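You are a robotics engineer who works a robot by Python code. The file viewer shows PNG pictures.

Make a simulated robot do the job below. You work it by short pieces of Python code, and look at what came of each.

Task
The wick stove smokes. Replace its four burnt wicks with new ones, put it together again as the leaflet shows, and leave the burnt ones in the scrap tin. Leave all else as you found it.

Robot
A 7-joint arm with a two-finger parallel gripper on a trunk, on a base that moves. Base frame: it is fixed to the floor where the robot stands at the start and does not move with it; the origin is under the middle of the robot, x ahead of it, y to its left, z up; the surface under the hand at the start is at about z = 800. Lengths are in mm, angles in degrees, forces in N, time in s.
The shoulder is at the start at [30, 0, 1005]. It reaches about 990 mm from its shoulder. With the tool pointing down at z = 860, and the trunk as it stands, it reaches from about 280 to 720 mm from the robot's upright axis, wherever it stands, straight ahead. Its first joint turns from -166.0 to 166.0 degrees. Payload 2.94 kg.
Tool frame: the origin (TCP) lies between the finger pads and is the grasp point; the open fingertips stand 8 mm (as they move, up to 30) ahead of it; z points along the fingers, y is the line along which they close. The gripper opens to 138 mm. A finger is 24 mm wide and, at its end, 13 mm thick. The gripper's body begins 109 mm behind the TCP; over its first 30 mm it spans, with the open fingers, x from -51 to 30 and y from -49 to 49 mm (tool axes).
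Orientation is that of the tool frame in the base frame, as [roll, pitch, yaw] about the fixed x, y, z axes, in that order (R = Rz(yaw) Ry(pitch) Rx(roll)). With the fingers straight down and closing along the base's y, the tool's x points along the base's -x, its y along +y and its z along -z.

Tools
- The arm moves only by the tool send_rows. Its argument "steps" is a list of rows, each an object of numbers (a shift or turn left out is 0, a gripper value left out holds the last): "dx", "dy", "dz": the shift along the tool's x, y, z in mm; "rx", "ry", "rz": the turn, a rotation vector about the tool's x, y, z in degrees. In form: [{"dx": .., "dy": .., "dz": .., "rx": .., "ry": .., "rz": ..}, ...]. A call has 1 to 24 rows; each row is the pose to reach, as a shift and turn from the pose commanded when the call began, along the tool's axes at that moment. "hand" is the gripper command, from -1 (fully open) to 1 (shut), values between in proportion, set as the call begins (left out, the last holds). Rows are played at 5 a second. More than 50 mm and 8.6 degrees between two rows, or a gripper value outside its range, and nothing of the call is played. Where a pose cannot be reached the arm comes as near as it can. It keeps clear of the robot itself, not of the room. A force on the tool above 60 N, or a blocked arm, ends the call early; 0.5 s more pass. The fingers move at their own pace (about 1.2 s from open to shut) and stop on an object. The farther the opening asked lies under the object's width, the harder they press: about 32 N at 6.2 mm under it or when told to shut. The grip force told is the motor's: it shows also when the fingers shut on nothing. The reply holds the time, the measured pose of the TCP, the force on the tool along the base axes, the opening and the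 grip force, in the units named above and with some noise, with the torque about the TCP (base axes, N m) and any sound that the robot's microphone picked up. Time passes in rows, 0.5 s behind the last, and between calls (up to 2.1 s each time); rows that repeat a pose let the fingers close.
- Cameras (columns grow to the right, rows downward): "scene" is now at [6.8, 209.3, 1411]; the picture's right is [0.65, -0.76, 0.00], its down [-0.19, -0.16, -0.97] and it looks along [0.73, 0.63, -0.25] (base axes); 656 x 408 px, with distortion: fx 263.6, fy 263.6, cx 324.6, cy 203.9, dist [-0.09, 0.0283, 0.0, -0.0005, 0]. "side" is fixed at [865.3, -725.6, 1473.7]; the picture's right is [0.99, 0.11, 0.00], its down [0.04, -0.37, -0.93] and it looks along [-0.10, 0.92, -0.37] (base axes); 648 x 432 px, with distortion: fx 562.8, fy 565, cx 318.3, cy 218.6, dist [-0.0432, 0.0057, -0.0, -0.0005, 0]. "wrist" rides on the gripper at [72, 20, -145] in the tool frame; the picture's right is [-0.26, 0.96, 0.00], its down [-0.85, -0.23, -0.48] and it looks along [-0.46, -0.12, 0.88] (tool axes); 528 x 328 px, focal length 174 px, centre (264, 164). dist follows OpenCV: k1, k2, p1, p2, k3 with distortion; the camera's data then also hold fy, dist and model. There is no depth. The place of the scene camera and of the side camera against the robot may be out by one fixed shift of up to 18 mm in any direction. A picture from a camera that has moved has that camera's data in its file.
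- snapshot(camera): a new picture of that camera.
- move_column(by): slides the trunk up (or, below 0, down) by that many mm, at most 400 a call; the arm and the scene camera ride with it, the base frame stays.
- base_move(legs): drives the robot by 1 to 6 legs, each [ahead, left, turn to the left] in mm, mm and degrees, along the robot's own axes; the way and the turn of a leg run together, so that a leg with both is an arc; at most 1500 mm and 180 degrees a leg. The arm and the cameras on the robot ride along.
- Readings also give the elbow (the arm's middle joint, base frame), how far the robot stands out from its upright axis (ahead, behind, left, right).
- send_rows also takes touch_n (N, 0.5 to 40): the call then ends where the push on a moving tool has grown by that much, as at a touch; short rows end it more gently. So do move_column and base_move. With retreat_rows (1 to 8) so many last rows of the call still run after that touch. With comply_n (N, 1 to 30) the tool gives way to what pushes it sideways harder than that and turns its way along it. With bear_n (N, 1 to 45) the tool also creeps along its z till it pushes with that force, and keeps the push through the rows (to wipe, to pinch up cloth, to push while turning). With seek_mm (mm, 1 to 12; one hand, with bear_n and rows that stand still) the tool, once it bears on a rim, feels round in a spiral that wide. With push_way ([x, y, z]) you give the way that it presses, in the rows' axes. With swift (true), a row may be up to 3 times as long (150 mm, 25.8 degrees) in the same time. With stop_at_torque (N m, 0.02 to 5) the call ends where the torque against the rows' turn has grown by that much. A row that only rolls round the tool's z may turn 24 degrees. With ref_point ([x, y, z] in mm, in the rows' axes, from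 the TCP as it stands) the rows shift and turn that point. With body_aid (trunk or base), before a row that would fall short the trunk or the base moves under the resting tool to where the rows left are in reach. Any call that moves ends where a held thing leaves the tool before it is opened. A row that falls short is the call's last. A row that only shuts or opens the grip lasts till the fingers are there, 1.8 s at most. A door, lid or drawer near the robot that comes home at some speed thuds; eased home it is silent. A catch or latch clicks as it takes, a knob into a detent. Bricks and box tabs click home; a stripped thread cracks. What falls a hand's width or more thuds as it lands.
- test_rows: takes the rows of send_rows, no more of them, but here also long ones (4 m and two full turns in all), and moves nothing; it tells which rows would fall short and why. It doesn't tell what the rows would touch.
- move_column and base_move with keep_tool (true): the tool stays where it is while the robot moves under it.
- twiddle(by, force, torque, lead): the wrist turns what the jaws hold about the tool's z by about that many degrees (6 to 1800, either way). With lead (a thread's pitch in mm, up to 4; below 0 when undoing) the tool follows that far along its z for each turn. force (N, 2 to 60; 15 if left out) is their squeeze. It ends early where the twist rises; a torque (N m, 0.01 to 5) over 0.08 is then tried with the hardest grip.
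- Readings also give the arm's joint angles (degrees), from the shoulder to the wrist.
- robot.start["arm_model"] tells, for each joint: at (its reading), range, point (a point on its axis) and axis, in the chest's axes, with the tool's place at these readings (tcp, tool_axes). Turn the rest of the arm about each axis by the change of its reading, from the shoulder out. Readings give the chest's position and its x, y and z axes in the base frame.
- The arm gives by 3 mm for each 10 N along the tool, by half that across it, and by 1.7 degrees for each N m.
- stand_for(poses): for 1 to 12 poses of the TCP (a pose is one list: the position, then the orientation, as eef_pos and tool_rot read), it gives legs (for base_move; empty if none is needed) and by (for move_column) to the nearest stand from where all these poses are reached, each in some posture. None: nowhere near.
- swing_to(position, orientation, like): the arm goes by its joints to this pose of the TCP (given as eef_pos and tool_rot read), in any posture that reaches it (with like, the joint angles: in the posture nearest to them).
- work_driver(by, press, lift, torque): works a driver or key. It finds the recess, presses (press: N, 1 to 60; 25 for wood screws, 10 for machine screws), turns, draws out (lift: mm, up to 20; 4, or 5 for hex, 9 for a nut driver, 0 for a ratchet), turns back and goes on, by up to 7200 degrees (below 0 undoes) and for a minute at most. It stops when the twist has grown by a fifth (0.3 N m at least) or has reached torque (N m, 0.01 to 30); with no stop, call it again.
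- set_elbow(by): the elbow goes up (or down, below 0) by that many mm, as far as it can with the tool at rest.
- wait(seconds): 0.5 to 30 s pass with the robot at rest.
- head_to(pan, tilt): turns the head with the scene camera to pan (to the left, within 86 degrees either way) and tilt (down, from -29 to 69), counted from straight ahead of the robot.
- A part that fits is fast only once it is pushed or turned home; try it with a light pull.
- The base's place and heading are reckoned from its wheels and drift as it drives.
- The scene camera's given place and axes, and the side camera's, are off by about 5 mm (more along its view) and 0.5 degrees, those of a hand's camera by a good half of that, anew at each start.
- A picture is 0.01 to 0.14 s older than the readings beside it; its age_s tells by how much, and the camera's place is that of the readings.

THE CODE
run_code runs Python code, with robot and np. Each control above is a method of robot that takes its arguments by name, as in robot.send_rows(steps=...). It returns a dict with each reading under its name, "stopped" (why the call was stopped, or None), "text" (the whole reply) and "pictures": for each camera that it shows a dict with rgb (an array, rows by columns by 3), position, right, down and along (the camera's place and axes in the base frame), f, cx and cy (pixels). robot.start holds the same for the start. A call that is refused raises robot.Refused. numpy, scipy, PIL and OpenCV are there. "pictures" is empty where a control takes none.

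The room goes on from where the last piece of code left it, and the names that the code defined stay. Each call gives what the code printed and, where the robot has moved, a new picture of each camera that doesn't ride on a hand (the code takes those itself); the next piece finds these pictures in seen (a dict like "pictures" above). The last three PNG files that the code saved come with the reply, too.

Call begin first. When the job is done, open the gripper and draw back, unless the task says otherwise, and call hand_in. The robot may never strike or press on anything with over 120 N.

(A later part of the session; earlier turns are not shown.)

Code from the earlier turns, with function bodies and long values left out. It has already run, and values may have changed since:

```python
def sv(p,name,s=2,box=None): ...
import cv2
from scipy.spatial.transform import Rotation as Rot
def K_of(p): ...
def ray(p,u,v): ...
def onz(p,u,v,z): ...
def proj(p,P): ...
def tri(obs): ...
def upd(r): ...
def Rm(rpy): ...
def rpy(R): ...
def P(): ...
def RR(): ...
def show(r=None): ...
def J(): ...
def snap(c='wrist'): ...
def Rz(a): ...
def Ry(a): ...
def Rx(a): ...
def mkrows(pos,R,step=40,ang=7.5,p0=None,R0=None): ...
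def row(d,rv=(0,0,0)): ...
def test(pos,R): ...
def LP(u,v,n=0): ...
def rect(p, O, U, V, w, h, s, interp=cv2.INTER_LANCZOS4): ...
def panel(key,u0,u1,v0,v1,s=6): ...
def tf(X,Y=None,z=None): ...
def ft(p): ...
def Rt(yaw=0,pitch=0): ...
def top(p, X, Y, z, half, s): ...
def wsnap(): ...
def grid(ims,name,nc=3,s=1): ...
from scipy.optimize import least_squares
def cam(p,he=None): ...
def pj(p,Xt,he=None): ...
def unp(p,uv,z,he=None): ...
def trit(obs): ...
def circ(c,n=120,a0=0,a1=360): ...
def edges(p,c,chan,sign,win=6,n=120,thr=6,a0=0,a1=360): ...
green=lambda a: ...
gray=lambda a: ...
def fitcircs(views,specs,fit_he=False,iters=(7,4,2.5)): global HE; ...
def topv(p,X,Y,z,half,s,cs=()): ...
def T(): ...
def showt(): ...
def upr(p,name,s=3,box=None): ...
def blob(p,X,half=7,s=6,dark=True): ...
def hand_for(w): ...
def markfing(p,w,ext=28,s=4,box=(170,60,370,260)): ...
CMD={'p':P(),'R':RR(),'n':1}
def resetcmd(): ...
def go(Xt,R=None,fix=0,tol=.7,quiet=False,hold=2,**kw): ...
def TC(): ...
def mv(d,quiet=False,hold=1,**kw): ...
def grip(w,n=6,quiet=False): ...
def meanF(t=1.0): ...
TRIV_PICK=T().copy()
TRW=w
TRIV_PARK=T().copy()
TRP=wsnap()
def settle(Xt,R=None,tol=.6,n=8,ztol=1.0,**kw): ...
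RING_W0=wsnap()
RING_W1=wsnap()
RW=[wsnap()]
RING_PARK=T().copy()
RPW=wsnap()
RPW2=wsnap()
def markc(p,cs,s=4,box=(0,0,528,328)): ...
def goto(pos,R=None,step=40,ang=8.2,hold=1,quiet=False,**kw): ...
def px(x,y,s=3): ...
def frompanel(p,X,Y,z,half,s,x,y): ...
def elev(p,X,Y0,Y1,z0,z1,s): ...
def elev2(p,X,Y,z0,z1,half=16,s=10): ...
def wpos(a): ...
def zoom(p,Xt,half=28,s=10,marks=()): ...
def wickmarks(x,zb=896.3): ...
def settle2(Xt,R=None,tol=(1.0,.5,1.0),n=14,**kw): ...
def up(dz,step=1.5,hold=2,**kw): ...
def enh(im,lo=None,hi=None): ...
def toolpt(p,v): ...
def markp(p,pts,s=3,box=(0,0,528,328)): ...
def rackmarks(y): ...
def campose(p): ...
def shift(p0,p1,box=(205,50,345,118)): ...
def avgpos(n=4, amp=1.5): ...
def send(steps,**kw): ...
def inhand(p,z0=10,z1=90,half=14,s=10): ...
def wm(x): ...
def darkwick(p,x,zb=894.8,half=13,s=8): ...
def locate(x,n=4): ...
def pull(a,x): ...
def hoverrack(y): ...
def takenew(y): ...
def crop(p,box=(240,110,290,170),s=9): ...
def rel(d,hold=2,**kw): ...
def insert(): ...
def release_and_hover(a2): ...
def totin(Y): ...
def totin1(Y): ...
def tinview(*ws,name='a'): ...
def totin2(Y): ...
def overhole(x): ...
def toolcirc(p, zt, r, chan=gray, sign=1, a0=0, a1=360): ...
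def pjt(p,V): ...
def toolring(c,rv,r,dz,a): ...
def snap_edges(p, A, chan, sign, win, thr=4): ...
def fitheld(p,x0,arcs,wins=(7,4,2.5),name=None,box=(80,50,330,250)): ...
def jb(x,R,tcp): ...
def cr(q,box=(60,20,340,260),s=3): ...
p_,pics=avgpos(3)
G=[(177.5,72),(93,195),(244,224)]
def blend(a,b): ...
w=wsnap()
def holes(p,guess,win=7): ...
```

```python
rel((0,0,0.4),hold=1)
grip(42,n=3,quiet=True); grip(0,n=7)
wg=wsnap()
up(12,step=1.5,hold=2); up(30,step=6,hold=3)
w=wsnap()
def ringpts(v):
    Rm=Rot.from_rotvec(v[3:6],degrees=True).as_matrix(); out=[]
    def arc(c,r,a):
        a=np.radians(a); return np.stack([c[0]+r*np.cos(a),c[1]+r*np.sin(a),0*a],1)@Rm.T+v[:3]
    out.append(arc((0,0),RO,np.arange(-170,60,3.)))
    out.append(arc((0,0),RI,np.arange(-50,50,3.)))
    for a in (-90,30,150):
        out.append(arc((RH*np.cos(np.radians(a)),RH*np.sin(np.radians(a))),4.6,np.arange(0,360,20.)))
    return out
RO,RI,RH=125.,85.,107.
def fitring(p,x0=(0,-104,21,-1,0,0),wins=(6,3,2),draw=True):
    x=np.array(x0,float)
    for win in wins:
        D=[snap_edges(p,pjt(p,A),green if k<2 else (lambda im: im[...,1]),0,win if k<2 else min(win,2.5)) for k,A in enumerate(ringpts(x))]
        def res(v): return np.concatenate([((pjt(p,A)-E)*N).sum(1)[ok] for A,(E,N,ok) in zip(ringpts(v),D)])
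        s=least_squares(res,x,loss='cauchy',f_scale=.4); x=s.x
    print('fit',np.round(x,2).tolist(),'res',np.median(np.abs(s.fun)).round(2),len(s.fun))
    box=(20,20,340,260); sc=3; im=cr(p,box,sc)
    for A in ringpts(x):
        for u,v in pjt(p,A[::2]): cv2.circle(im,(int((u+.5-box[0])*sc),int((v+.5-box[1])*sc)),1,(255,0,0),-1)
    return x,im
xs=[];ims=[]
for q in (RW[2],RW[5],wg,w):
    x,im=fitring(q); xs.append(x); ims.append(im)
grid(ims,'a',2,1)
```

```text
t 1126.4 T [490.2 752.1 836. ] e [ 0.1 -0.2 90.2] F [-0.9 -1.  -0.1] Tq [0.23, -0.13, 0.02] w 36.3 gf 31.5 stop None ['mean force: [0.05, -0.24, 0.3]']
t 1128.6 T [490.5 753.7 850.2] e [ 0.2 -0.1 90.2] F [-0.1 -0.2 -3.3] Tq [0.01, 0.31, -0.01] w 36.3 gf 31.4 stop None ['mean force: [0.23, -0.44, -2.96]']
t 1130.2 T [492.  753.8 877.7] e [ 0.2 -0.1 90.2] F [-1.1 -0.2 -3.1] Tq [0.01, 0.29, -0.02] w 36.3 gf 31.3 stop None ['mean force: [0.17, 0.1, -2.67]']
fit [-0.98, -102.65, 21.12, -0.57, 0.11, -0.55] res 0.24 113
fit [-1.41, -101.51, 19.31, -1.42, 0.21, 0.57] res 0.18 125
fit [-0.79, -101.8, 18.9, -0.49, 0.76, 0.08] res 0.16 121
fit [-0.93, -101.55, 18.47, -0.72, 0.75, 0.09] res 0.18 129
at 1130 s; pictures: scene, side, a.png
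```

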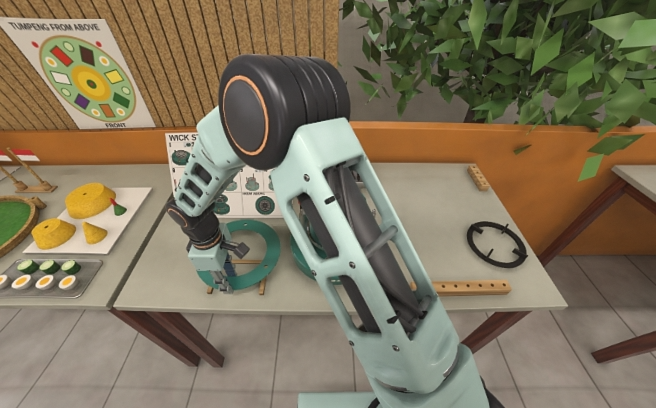

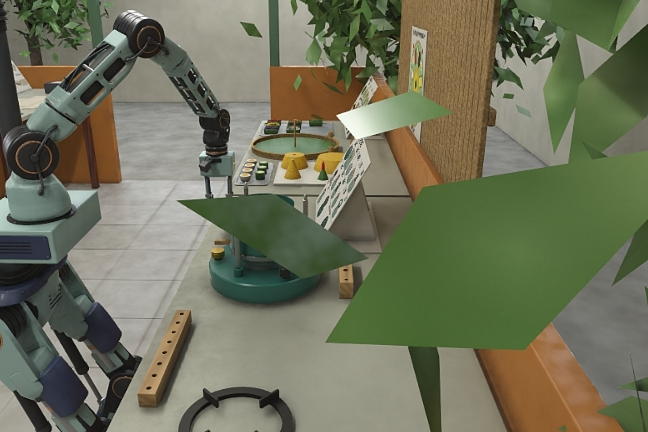

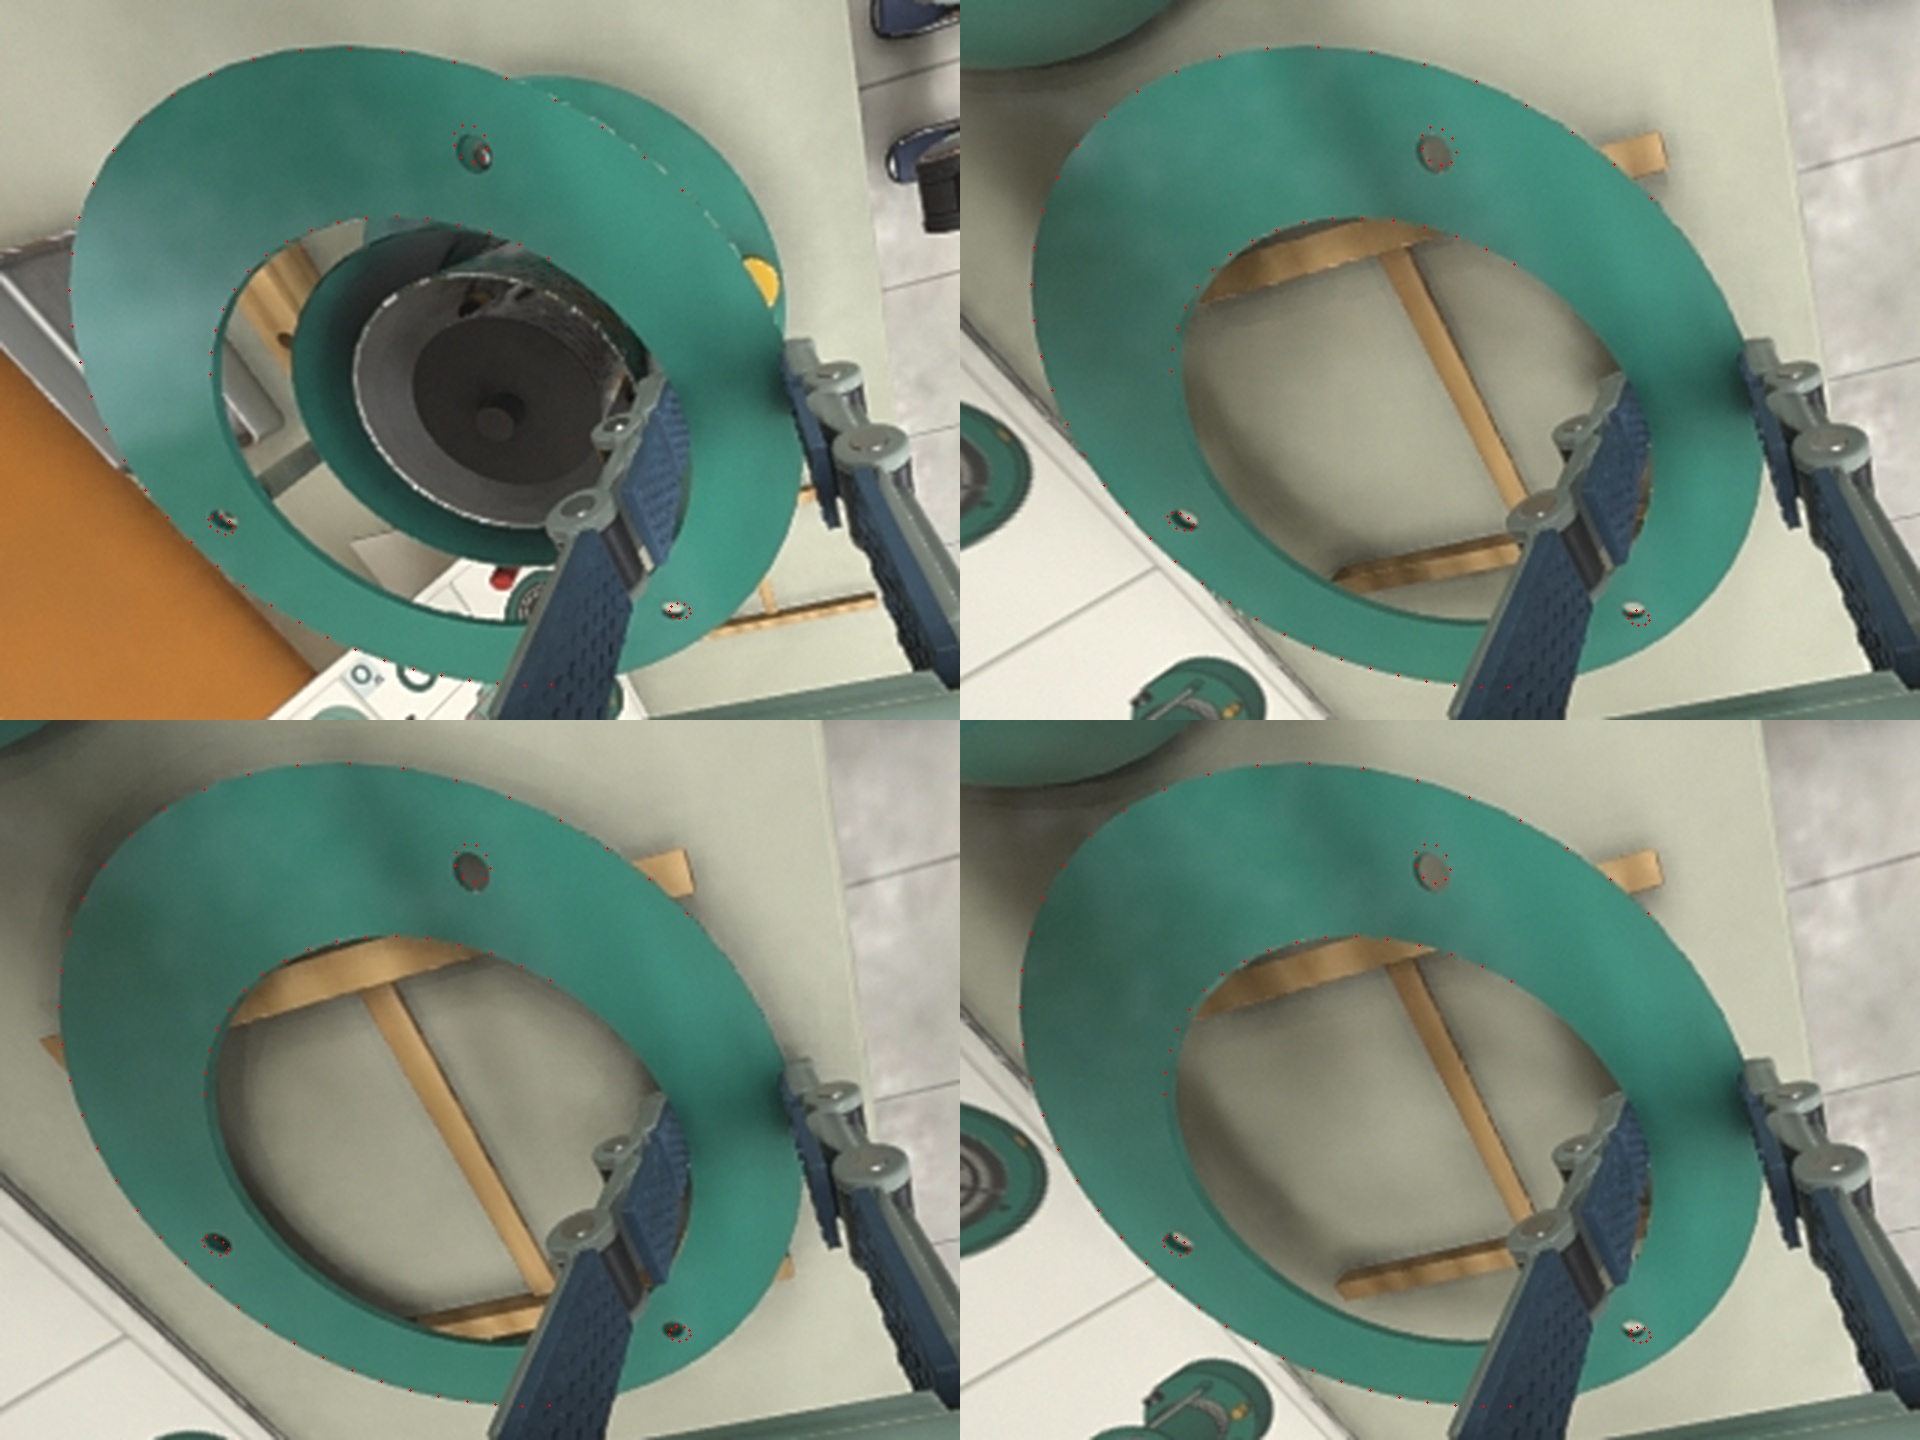

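```python
def ringpts(v):
    Rm=Rot.from_rotvec(v[3:6],degrees=True).as_matrix(); out=[]
    ro,ri=(v[6],v[7]) if len(v)>6 else (RO,RI)
    def arc(c,r,a):
        a=np.radians(a); return np.stack([c[0]+r*np.cos(a),c[1]+r*np.sin(a),0*a],1)@Rm.T+v[:3]
    out.append(arc((0,0),ro,np.r_[np.arange(-160,75,3.)]))
    out.append(arc((0,0),ri,np.arange(-35,65,3.)))
    for a in (-90,30,150):
        out.append(arc((RH*np.cos(np.radians(a)),RH*np.sin(np.radians(a))),4.6,np.arange(0,360,12.)))
    return out
def fitring(p,x0,wins=(5,3,2,2)):
    x=np.array(x0,float)
    for win in wins:
        D=[snap_edges(p,pjt(p,A),green,0,win if k<2 else min(win,2.5),thr=2) for k,A in enumerate(ringpts(x))]
        def res(v): return np.concatenate([((pjt(p,A)-E)*N).sum(1)[ok] for A,(E,N,ok) in zip(ringpts(v),D)])
        s=least_squares(res,x,loss='cauchy',f_scale=.6); x=s.x
    print('fit',np.round(x,2).tolist(),'res',np.median(np.abs(s.fun)).round(2),len(s.fun))
    ims=[]
    for A in ringpts(x)[2:]:
        uv=pjt(p,A); c=uv.mean(0).round().astype(int); box=(c[0]-12,c[1]-12,c[0]+12,c[1]+12); sc=10; im=cr(p,box,sc)
        for u,v in uv: cv2.circle(im,(int((u+.5-box[0])*sc),int((v+.5-box[1])*sc)),2,(255,0,0),-1)
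        ims.append(im)
    return x,np.hstack(ims)
xs=[];ims=[]
for q in (RW[5],RPW,wg,w):
    x,im=fitring(q,[-1,-104,23,-.7,.5,0,128,87]); xs.append(x); ims.append(im)
grid(ims,'a',2,1)
```

```text
fit [-2.43, -105.7, 25.67, -0.77, -0.08, 0.18, 128.29, 86.38] res 0.16 198
fit [-2.42, -105.55, 25.13, -0.76, -0.09, 0.15, 128.01, 86.19] res 0.16 199
fit [-1.89, -105.48, 23.98, -0.15, 0.42, 0.19, 128.08, 86.24] res 0.14 199
fit [-1.91, -105.65, 24.48, -0.15, 0.42, 0.21, 128.17, 86.29] res 0.16 193
at 1130 s; pictures: a.png
```

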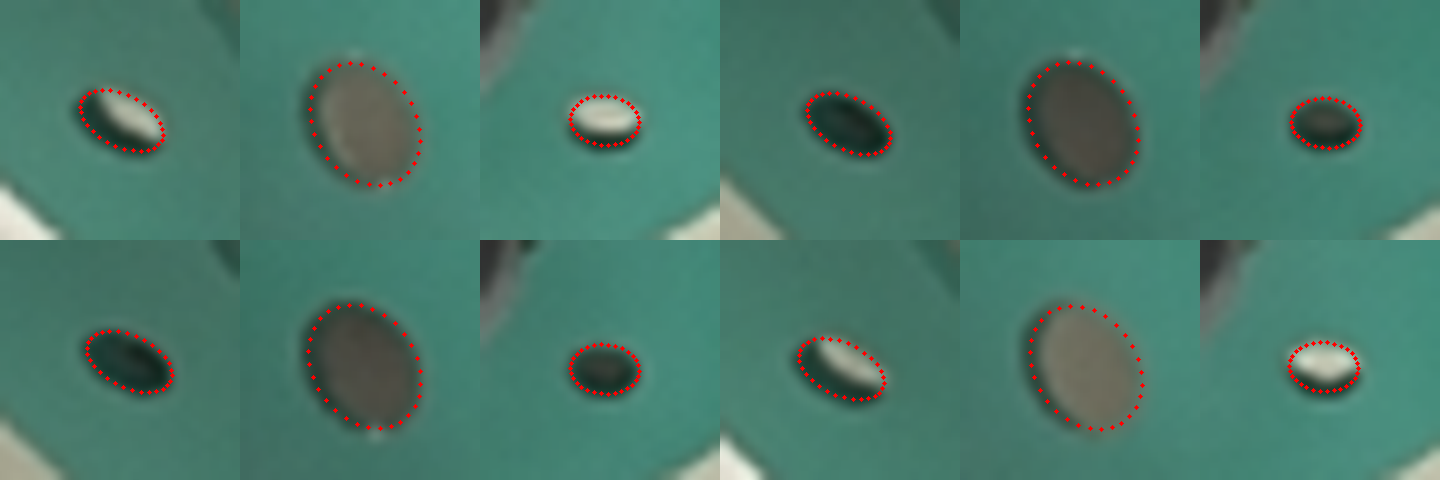

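```python
XR=xs[-1]
for q in [RING_W1]+RW[:4]:
    tp,tR=campose(q); print(ft(tp).round(1), Rot.from_matrix(Rt(90).T@tR).as_rotvec(degrees=True).round(2))
go((491,752.5,1087),Rt(90),step=15,quiet=True,hold=1)
go((547,464.2,1087),Rt(90),step=15,hold=3)
w=wsnap(); x,im=fitring(w,XR)
go((547,464.2,1064),Rt(90),step=3,hold=2,touch_n=3)
p_,pics=avgpos(4); print(p_, Rot.from_matrix(Rt(90).T@CMD['R']).as_rotvec(degrees=True).round(2))
w=pics[-1]
grid([cr(w,(20,20,340,260)),cr(RW[2],(20,20,340,260))],'a',2,1)
c_=snap('scene'); sv(c_,'c',6,(270,150,410,280))
```

```text
[ 546.   463.1 1039.3] [ 0.1 -0.3 -0.1]
[ 546.9  463.3 1041.4] [-0.5 -0.3 -0.1]
[ 547.1  463.2 1049.6] [-0.4 -0.3 -0. ]
[ 546.9  463.5 1058. ] [-0.4 -0.2 -0. ]
[ 547.2  463.2 1086.2] [-0.1 -0.3  0. ]
t 1138.1 T [ 547.2  462.2 1088.2] e [ 0.   0.2 89.7] F [ 0.6 -0.3 -2.7] Tq [-0.0, 0.27, 0.0] w 36.3 gf 31.6 stop None ['mean force: [-0.13, -0.48, -3.33]']
fit [-1.78, -105.77, 24.27, -0.05, 0.42, 0.07, 127.74, 86.05] res 0.25 184
t 1140.3 T [ 546.6  465.3 1063.1] e [ 0.   0.2 89.7] F [ 1.  -0.6 -3.2] Tq [0.0, 0.29, 0.02] w 36.3 gf 31.7 stop None ['mean force: [-0.04, -0.04, -3.12]']
[ 546.5  463.9 1062.8] [-0.   0.2  0.3]
at 1144 s; pictures: scene, side, a.png, c.png
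```

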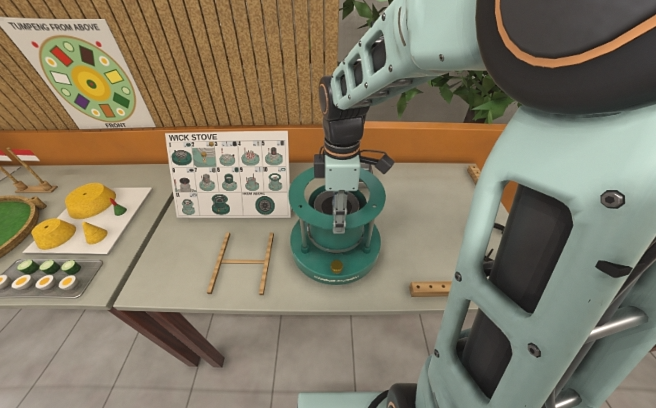

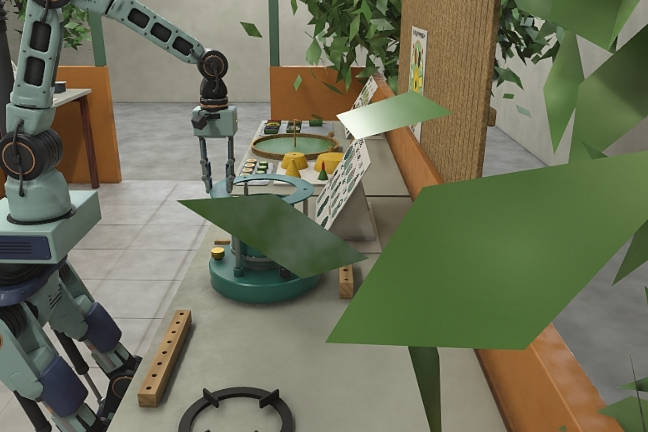

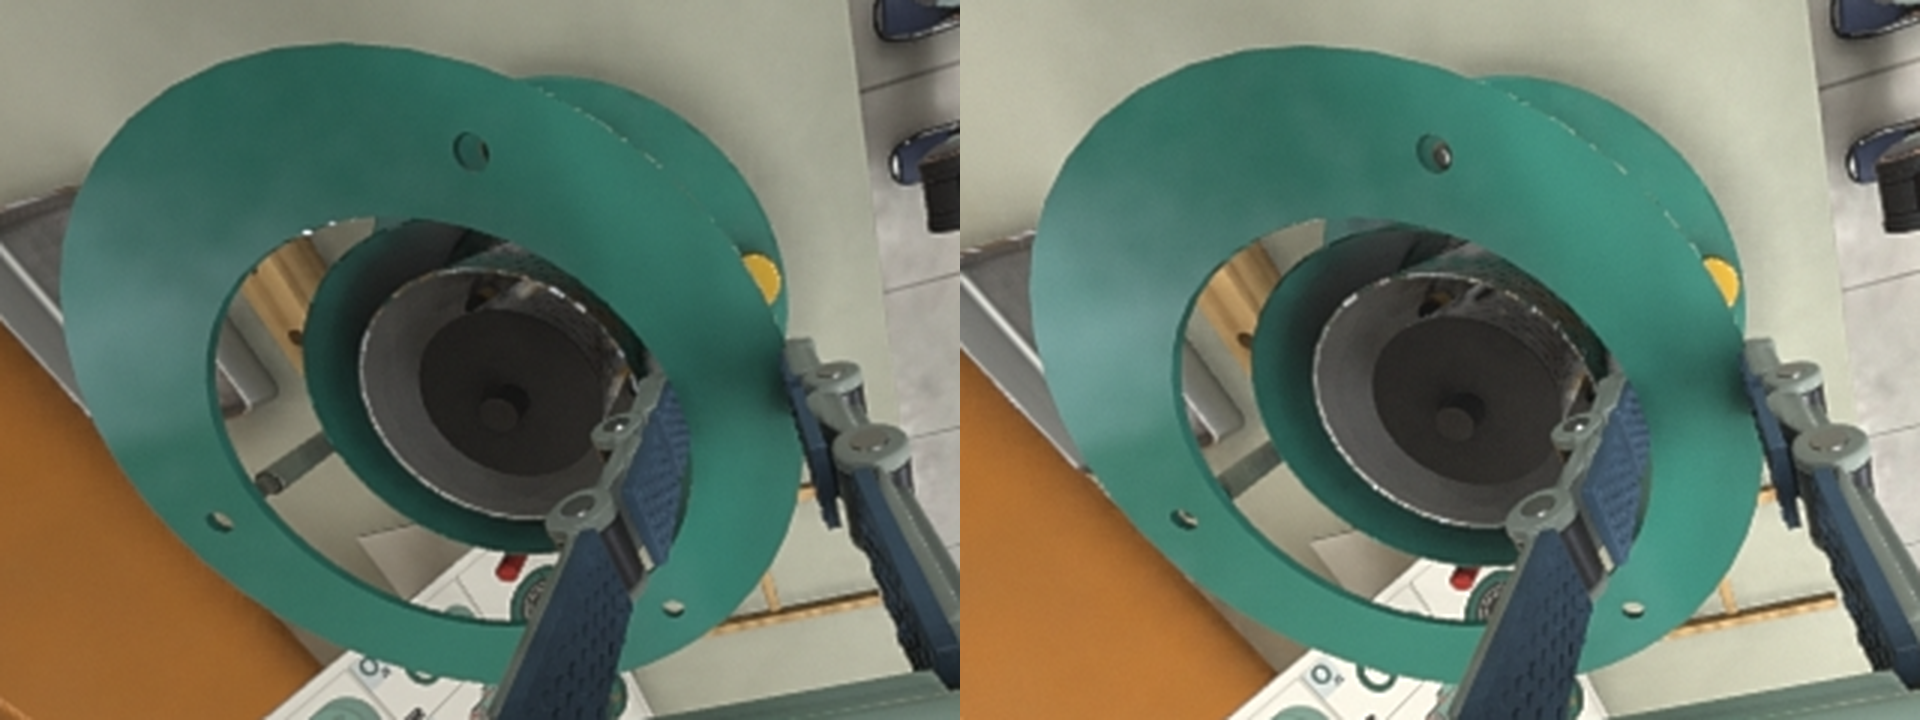

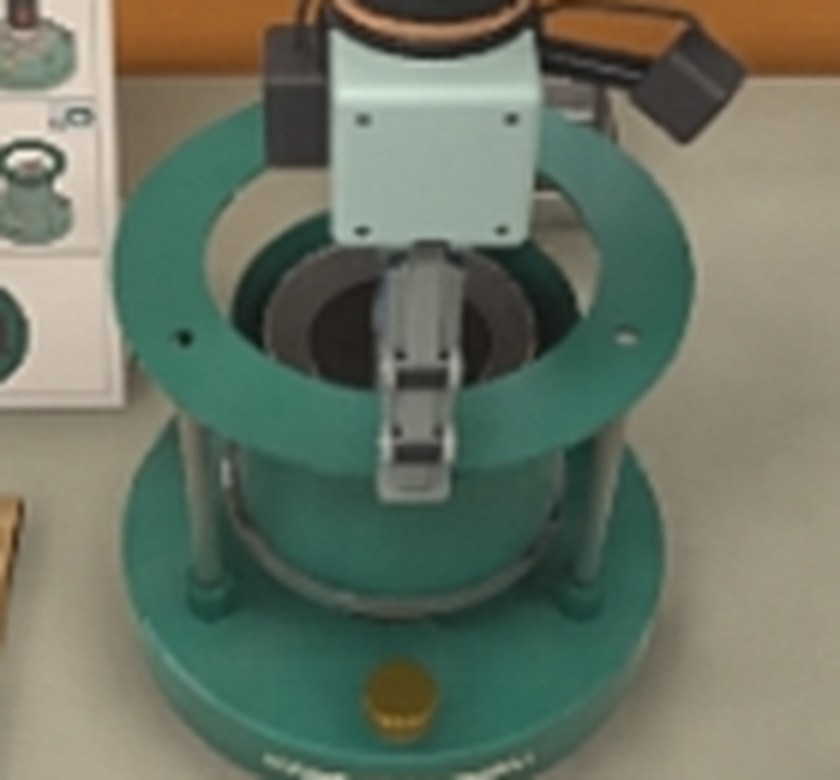

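```python
def ringworld(x,tp,tR):
    c=ft(tp+tR@x[:3]); Rw=Rot.from_matrix(Rt(90).T@tR@Rot.from_rotvec(x[3:6],degrees=True).as_matrix()).as_rotvec(degrees=True)
    return np.r_[c,Rw]
W=[]
for q in [RING_W0,RING_W1]+RW[:3]:
    x,_=fitring(q,XR); W.append(ringworld(x,*campose(q))); print('   ',W[-1].round(2))
print('now')
xn=[]
for q in pics:
    x,_=fitring(q,XR); xn.append(x); print('   ',ringworld(x,*campose(q)).round(2))
print(ringworld(XR,CMD['p'],CMD['R']).round(2))
```

```text
fit [-1.71, -108.57, 23.18, -0.11, 0.29, 0.76, 127.78, 86.22] res 0.21 173
    [ 654.1  465.3 1016.1   -0.1    0.1    0.5]
fit [-1.98, -105.43, 23.32, -0.2, 0.46, 0.52, 127.6, 86.17] res 0.23 174
    [ 651.4  465.5 1016.2   -0.1    0.1    0.4]
fit [-2.19, -105.48, 23.89, -0.34, 0.37, 0.33, 127.76, 86.04] res 0.22 171
    [ 652.1  465.8 1016.6   -0.8    0.1    0.3]
fit [-2.19, -105.64, 24.09, -0.36, 0.33, 0.29, 127.69, 86.14] res 0.23 193
    [ 652.5  465.5 1024.7   -0.8   -0.     0.3]
fit [-2.18, -105.95, 25.39, -0.59, -0.12, 0.05, 127.86, 86.08] res 0.24 184
    [ 652.6  465.8 1031.9   -1.    -0.4    0. ]
now
fit [-2.02, -105.87, 24.58, -0.01, 0.46, 0.14, 128.0, 86.26] res 0.24 185
    [ 653.4  466.1 1038.6   -0.1    0.5    0.3]
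fit [-1.95, -105.74, 24.56, 0.04, 0.45, 0.2, 127.94, 86.13] res 0.25 182
    [ 653.4  465.  1038.4   -0.1    0.6    0.4]
fit [-1.97, -105.91, 24.57, -0.06, 0.4, 0.08, 127.98, 86.16] res 0.26 185
    [ 651.1  466.5 1038.9   -0.2    0.6    0.3]
fit [-1.9, -105.79, 24.56, 0.01, 0.38, 0.1, 127.92, 86.03] res 0.25 186
    [ 651.9  467.1 1037.8   -0.1    0.6    0.3]
[ 652.2  465.2 1038.3   -0.1    0.6    0.5]
at 1144 s; pictures: none, as the robot has not moved
```

```python
send([row((0,0,0),(0,-0.5,0))]*2)
r=up(-14,step=0.8,hold=2,comply_n=1,touch_n=3)
w=wsnap(); print(meanF(.6))
grid([cr(w,(20,20,340,260)),cr(RW[1],(20,20,340,260))],'a',2,1)
```

```text
t 1149.1 T [ 547.5  465.1 1050.5] e [-0.  -0.5 89.6] F [-0.1  1.  -2.4] Tq [0.01, 0.26, -0.06] w 36.3 gf 32.0 stop None ['mean force: [0.01, -0.28, -1.96]']
[-0. -0. -3.]
at 1150 s; pictures: scene, side, a.png
```

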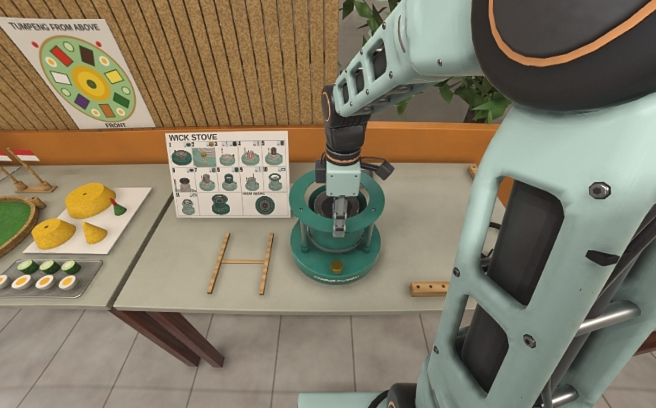

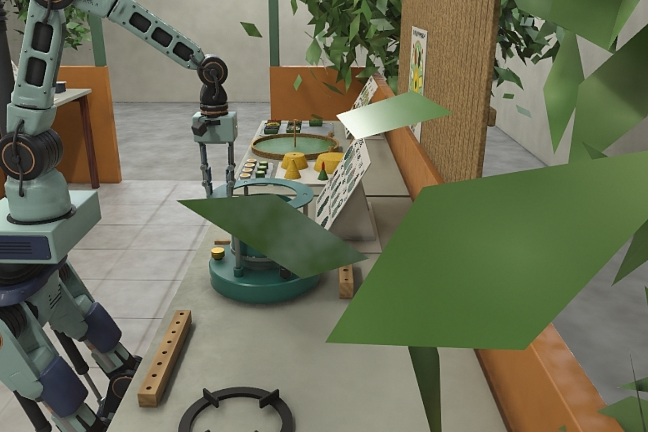

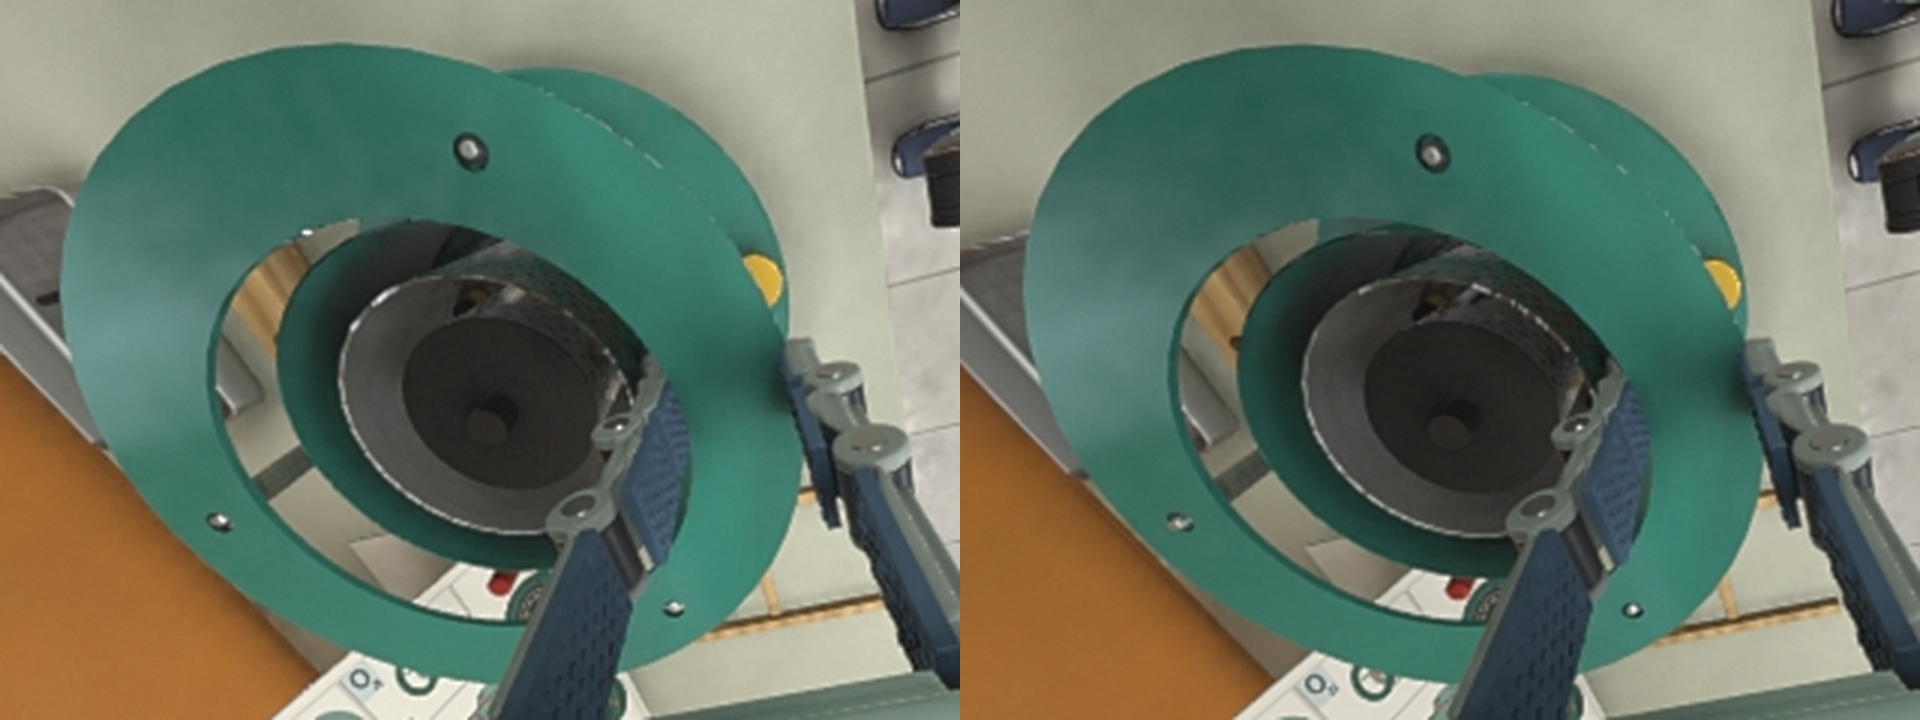

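```python
r=up(-13,step=0.8,hold=2,comply_n=1,touch_n=4)
w=wsnap(); print(meanF(.8)); showt()
grid([cr(w,(20,20,340,260)),cr(RING_W1,(20,20,340,260))],'a',2,1)
x,_=fitring(w,XR); print(ringworld(x,*campose(w)).round(2))
```

```text
t 1153.5 T [ 547.7  464.3 1039.6] e [-0.3 -0.2 89.8] F [ 0.3 -0.  -3.1] Tq [0.09, 0.28, 0.03] w 36.3 gf 31.6 stop stopped in row 17: the force on the tool changed by as much as was asked; the commanded pose now lies on the row's line, as far along as the tool got ["stopped in row 17: the force on the tool changed by as much as was asked; the commanded pose now lies on the row's line, as far along as the tool got"]
[-0.1 -0.  -2.6]
t 1154.2 T [ 547.7  464.4 1039.6] e [-0.3 -0.1 89.8] F [ 0.9 -0.3 -3. ] Tq [0.05, 0.29, 0.01] w 36.3 gf 31.8 stop None ['mean force: [-0.12, -0.03, -2.58]']
fit [-2.15, -105.71, 24.01, -0.22, 0.38, 0.28, 127.91, 86.29] res 0.18 168
[ 652.   465.8 1016.6    0.1    0.2    0.7]
at 1154 s; pictures: scene, side, a.png
```

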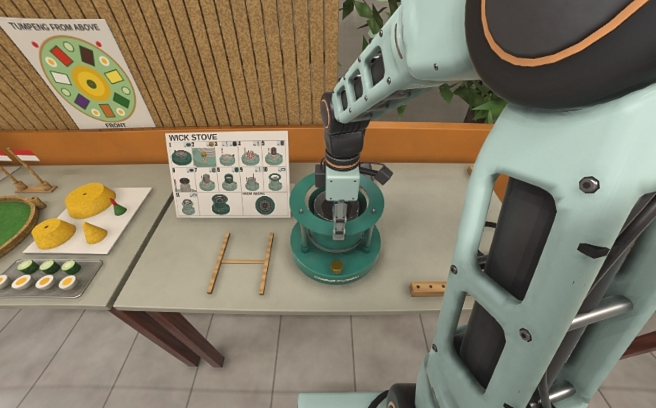

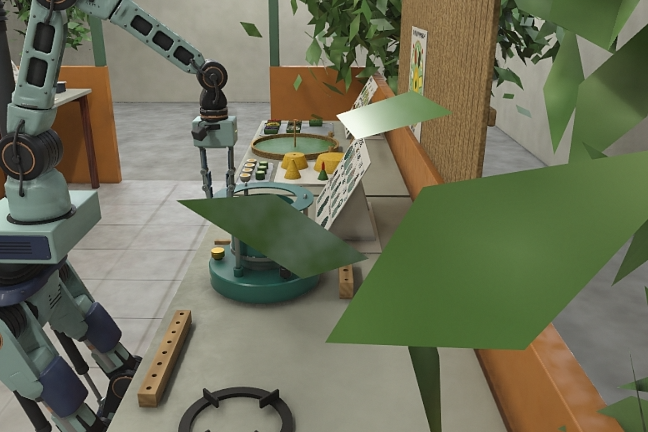

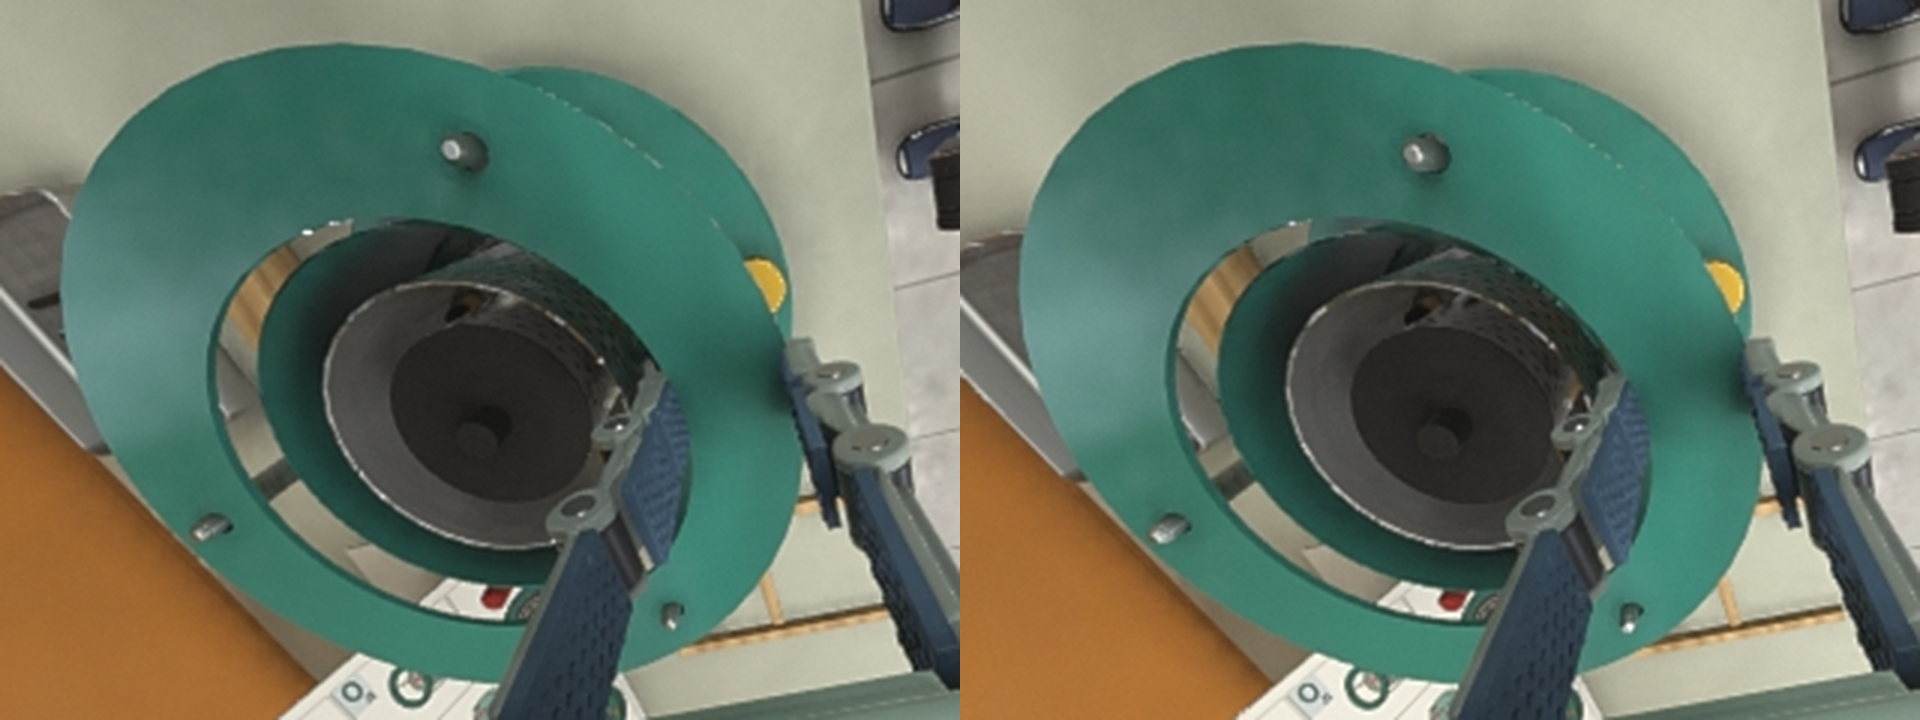

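```python
rel((0,0,-0.7)); F=meanF(.8); print(F)
if F[2]<-1.2: rel((0,0,-0.5)); print(meanF(.8))
showt()
grip(52,n=6)
wa=wsnap()
r=up(20,step=2,hold=1,touch_n=3)
r=up(45,step=8,hold=2)
w=wsnap()
x,_=fitring(wa,XR); print(ringworld(x,*campose(wa)).round(2))
grid([cr(wa,(20,20,340,260)),cr(w,(20,20,340,260))],'a',2,1)
c_=snap('scene'); sv(c_,'c',6,(270,150,410,290))
```

```text
[ 0.5 -0.1 -0.2]
t 1155.7 T [ 547.7  464.4 1039.4] e [-0.5 -0.3 89.8] F [ 0.5 -0.3  0.5] Tq [0.03, 0.16, 0.01] w 36.3 gf 31.6 stop None ['mean force: [0.49, -0.02, -0.19]']
t 1157.3 T [ 546.4  464.7 1037.5] e [-0.1 -0.3 89.7] F [ 0.5 -0.4 -0.6] Tq [-0.04, -0.02, -0.03] w 51.8 gf 0.0 stop None ['mean force: [-0.03, 0.12, 0.1]']
t 1159.7 T [ 546.7  464.9 1060. ] e [-0.2 -0.3 89.7] F [ 0.2  0.2 -0.5] Tq [-0.03, 0.02, -0.03] w 52.0 gf 0.1 stop None []
t 1161.5 T [ 546.   464.5 1104.1] e [-0.1 -0.3 89.7] F [-0.   0.5  0.1] Tq [0.01, 0.01, 0.0] w 52.0 gf 0.1 stop None ['mean force: [-0.43, -0.05, 0.12]']
fit [-2.07, -105.62, 22.29, -0.23, 0.46, 0.27, 127.87, 86.3] res 0.2 175
[ 652.8  466.5 1015.7   -0.     0.3    0.6]
at 1162 s; pictures: scene, side, a.png, c.png
```

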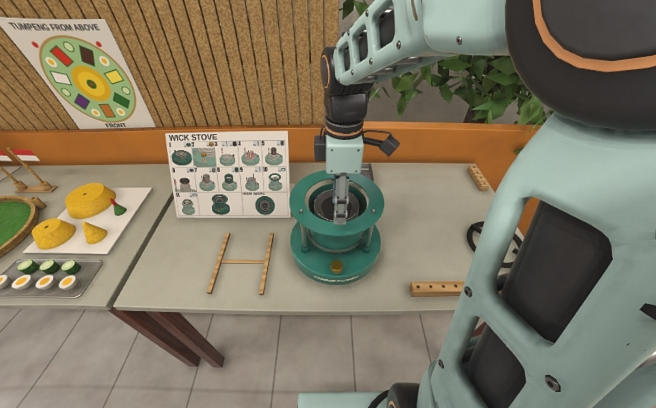

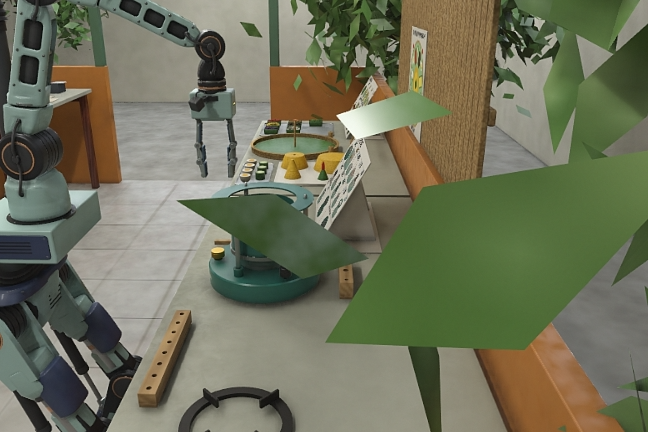

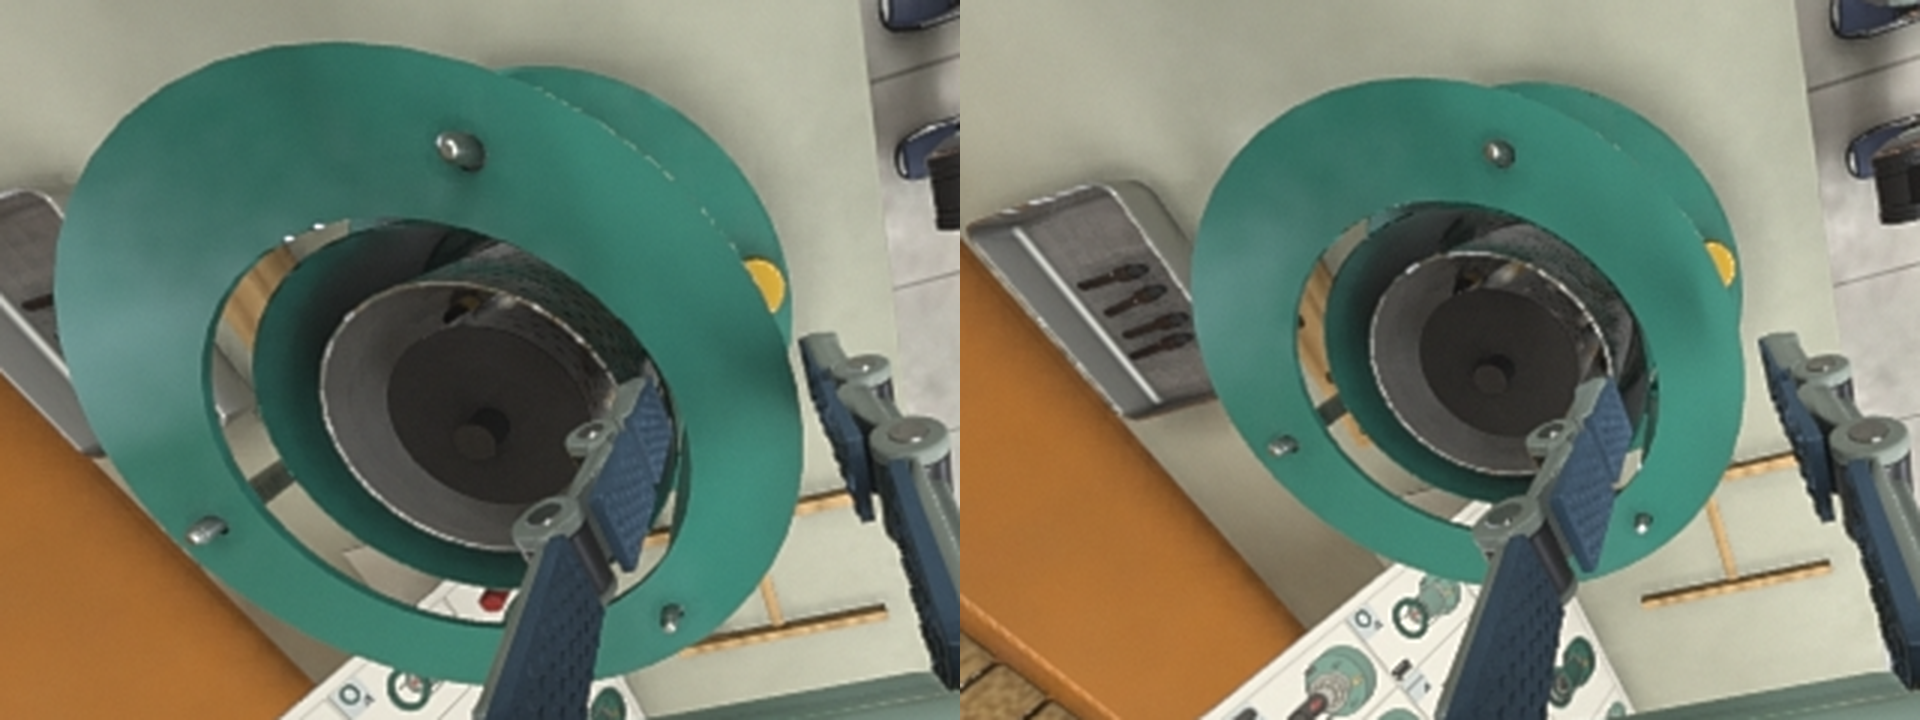

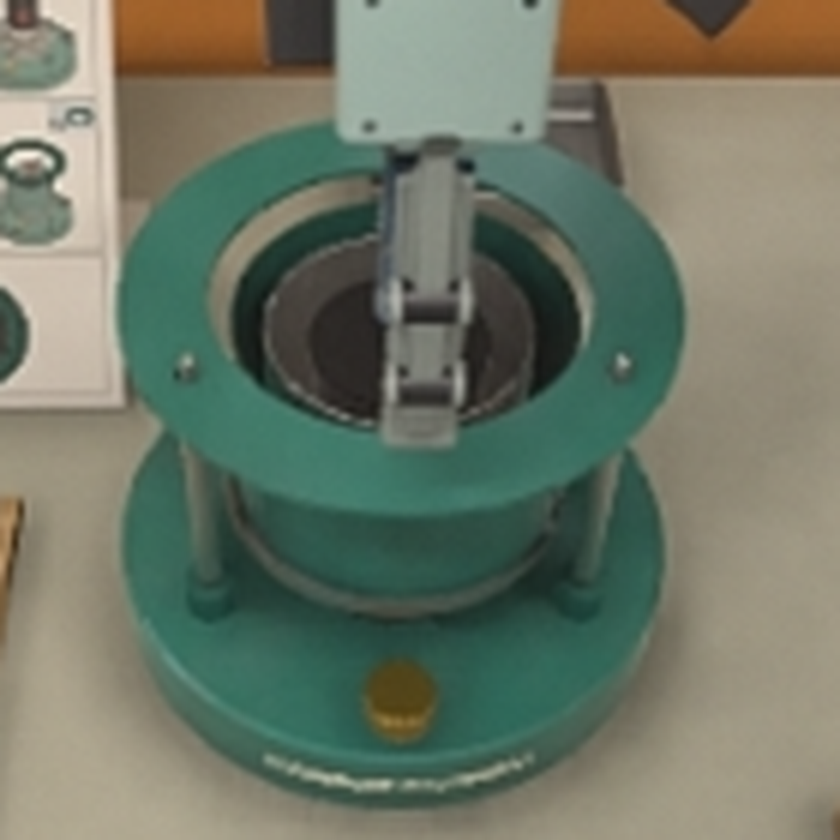

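```python
go((600,250,1110),Rt(60),step=30,quiet=True,hold=0,hand=float(hand_for(58)))
go((599.7,-24.6,1090),Rt(45),step=30,quiet=True,hold=0)
go((599.7,-24.6,890),Rt(45),step=25,hold=3)
w=wsnap(); print(J())
for nm in ('TRP','TRW'):
    q=globals()[nm]; tp,tR=campose(q); print(nm, ft(tp).round(1), Rot.from_matrix(Rt(45).T@tR).as_rotvec(degrees=True).round(2))
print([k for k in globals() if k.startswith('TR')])
M=[[652,-77,810,75],[652,-77,810,96]]
grid([markc(w,M,3,(20,20,400,280)),markc(TRP,M,3,(20,20,400,280)),cr(TRW,(20,20,400,280))],'a',2,1)
```

```text
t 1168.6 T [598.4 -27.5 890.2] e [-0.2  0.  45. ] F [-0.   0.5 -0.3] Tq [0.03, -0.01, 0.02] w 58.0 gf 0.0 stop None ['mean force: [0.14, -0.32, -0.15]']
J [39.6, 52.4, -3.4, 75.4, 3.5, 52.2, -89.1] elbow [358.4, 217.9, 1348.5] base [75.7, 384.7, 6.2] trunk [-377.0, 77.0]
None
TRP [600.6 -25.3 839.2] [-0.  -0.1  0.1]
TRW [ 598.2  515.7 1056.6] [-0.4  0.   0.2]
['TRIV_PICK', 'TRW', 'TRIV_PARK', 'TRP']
at 1169 s; pictures: scene, side
```

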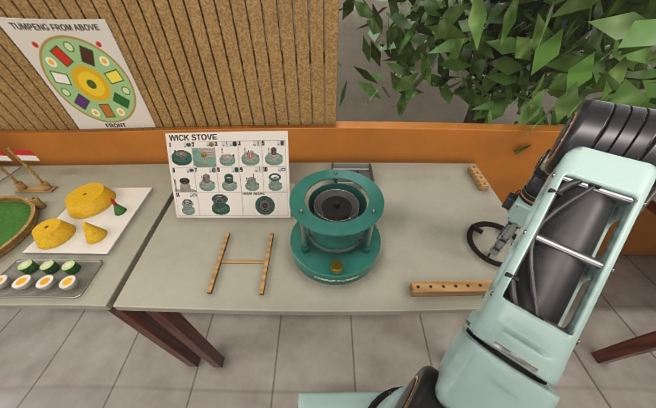

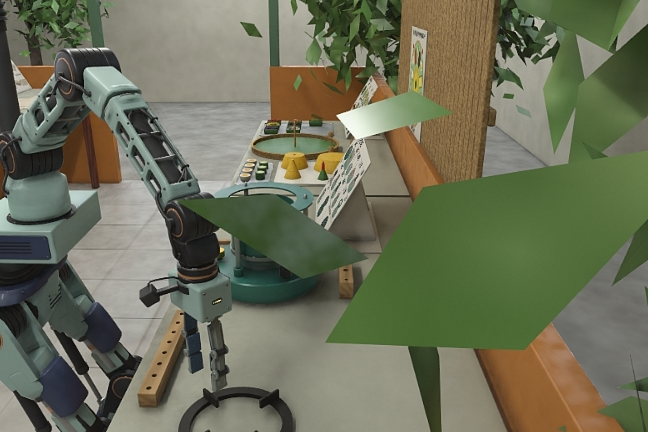

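```python
print(TRIV_PICK,TRIV_PARK)
grid([markc(w,M,2,(20,20,400,280)),markc(TRP,M,2,(20,20,400,280)),cr(TRW,(20,20,400,280),2),cr(TRP,(20,20,400,280),2)],'a',2,1)
```

```text
[ 599.8  515.7 1050.8] [599.6 -24.5 837.4]
at 1169 s; pictures: a.png
```

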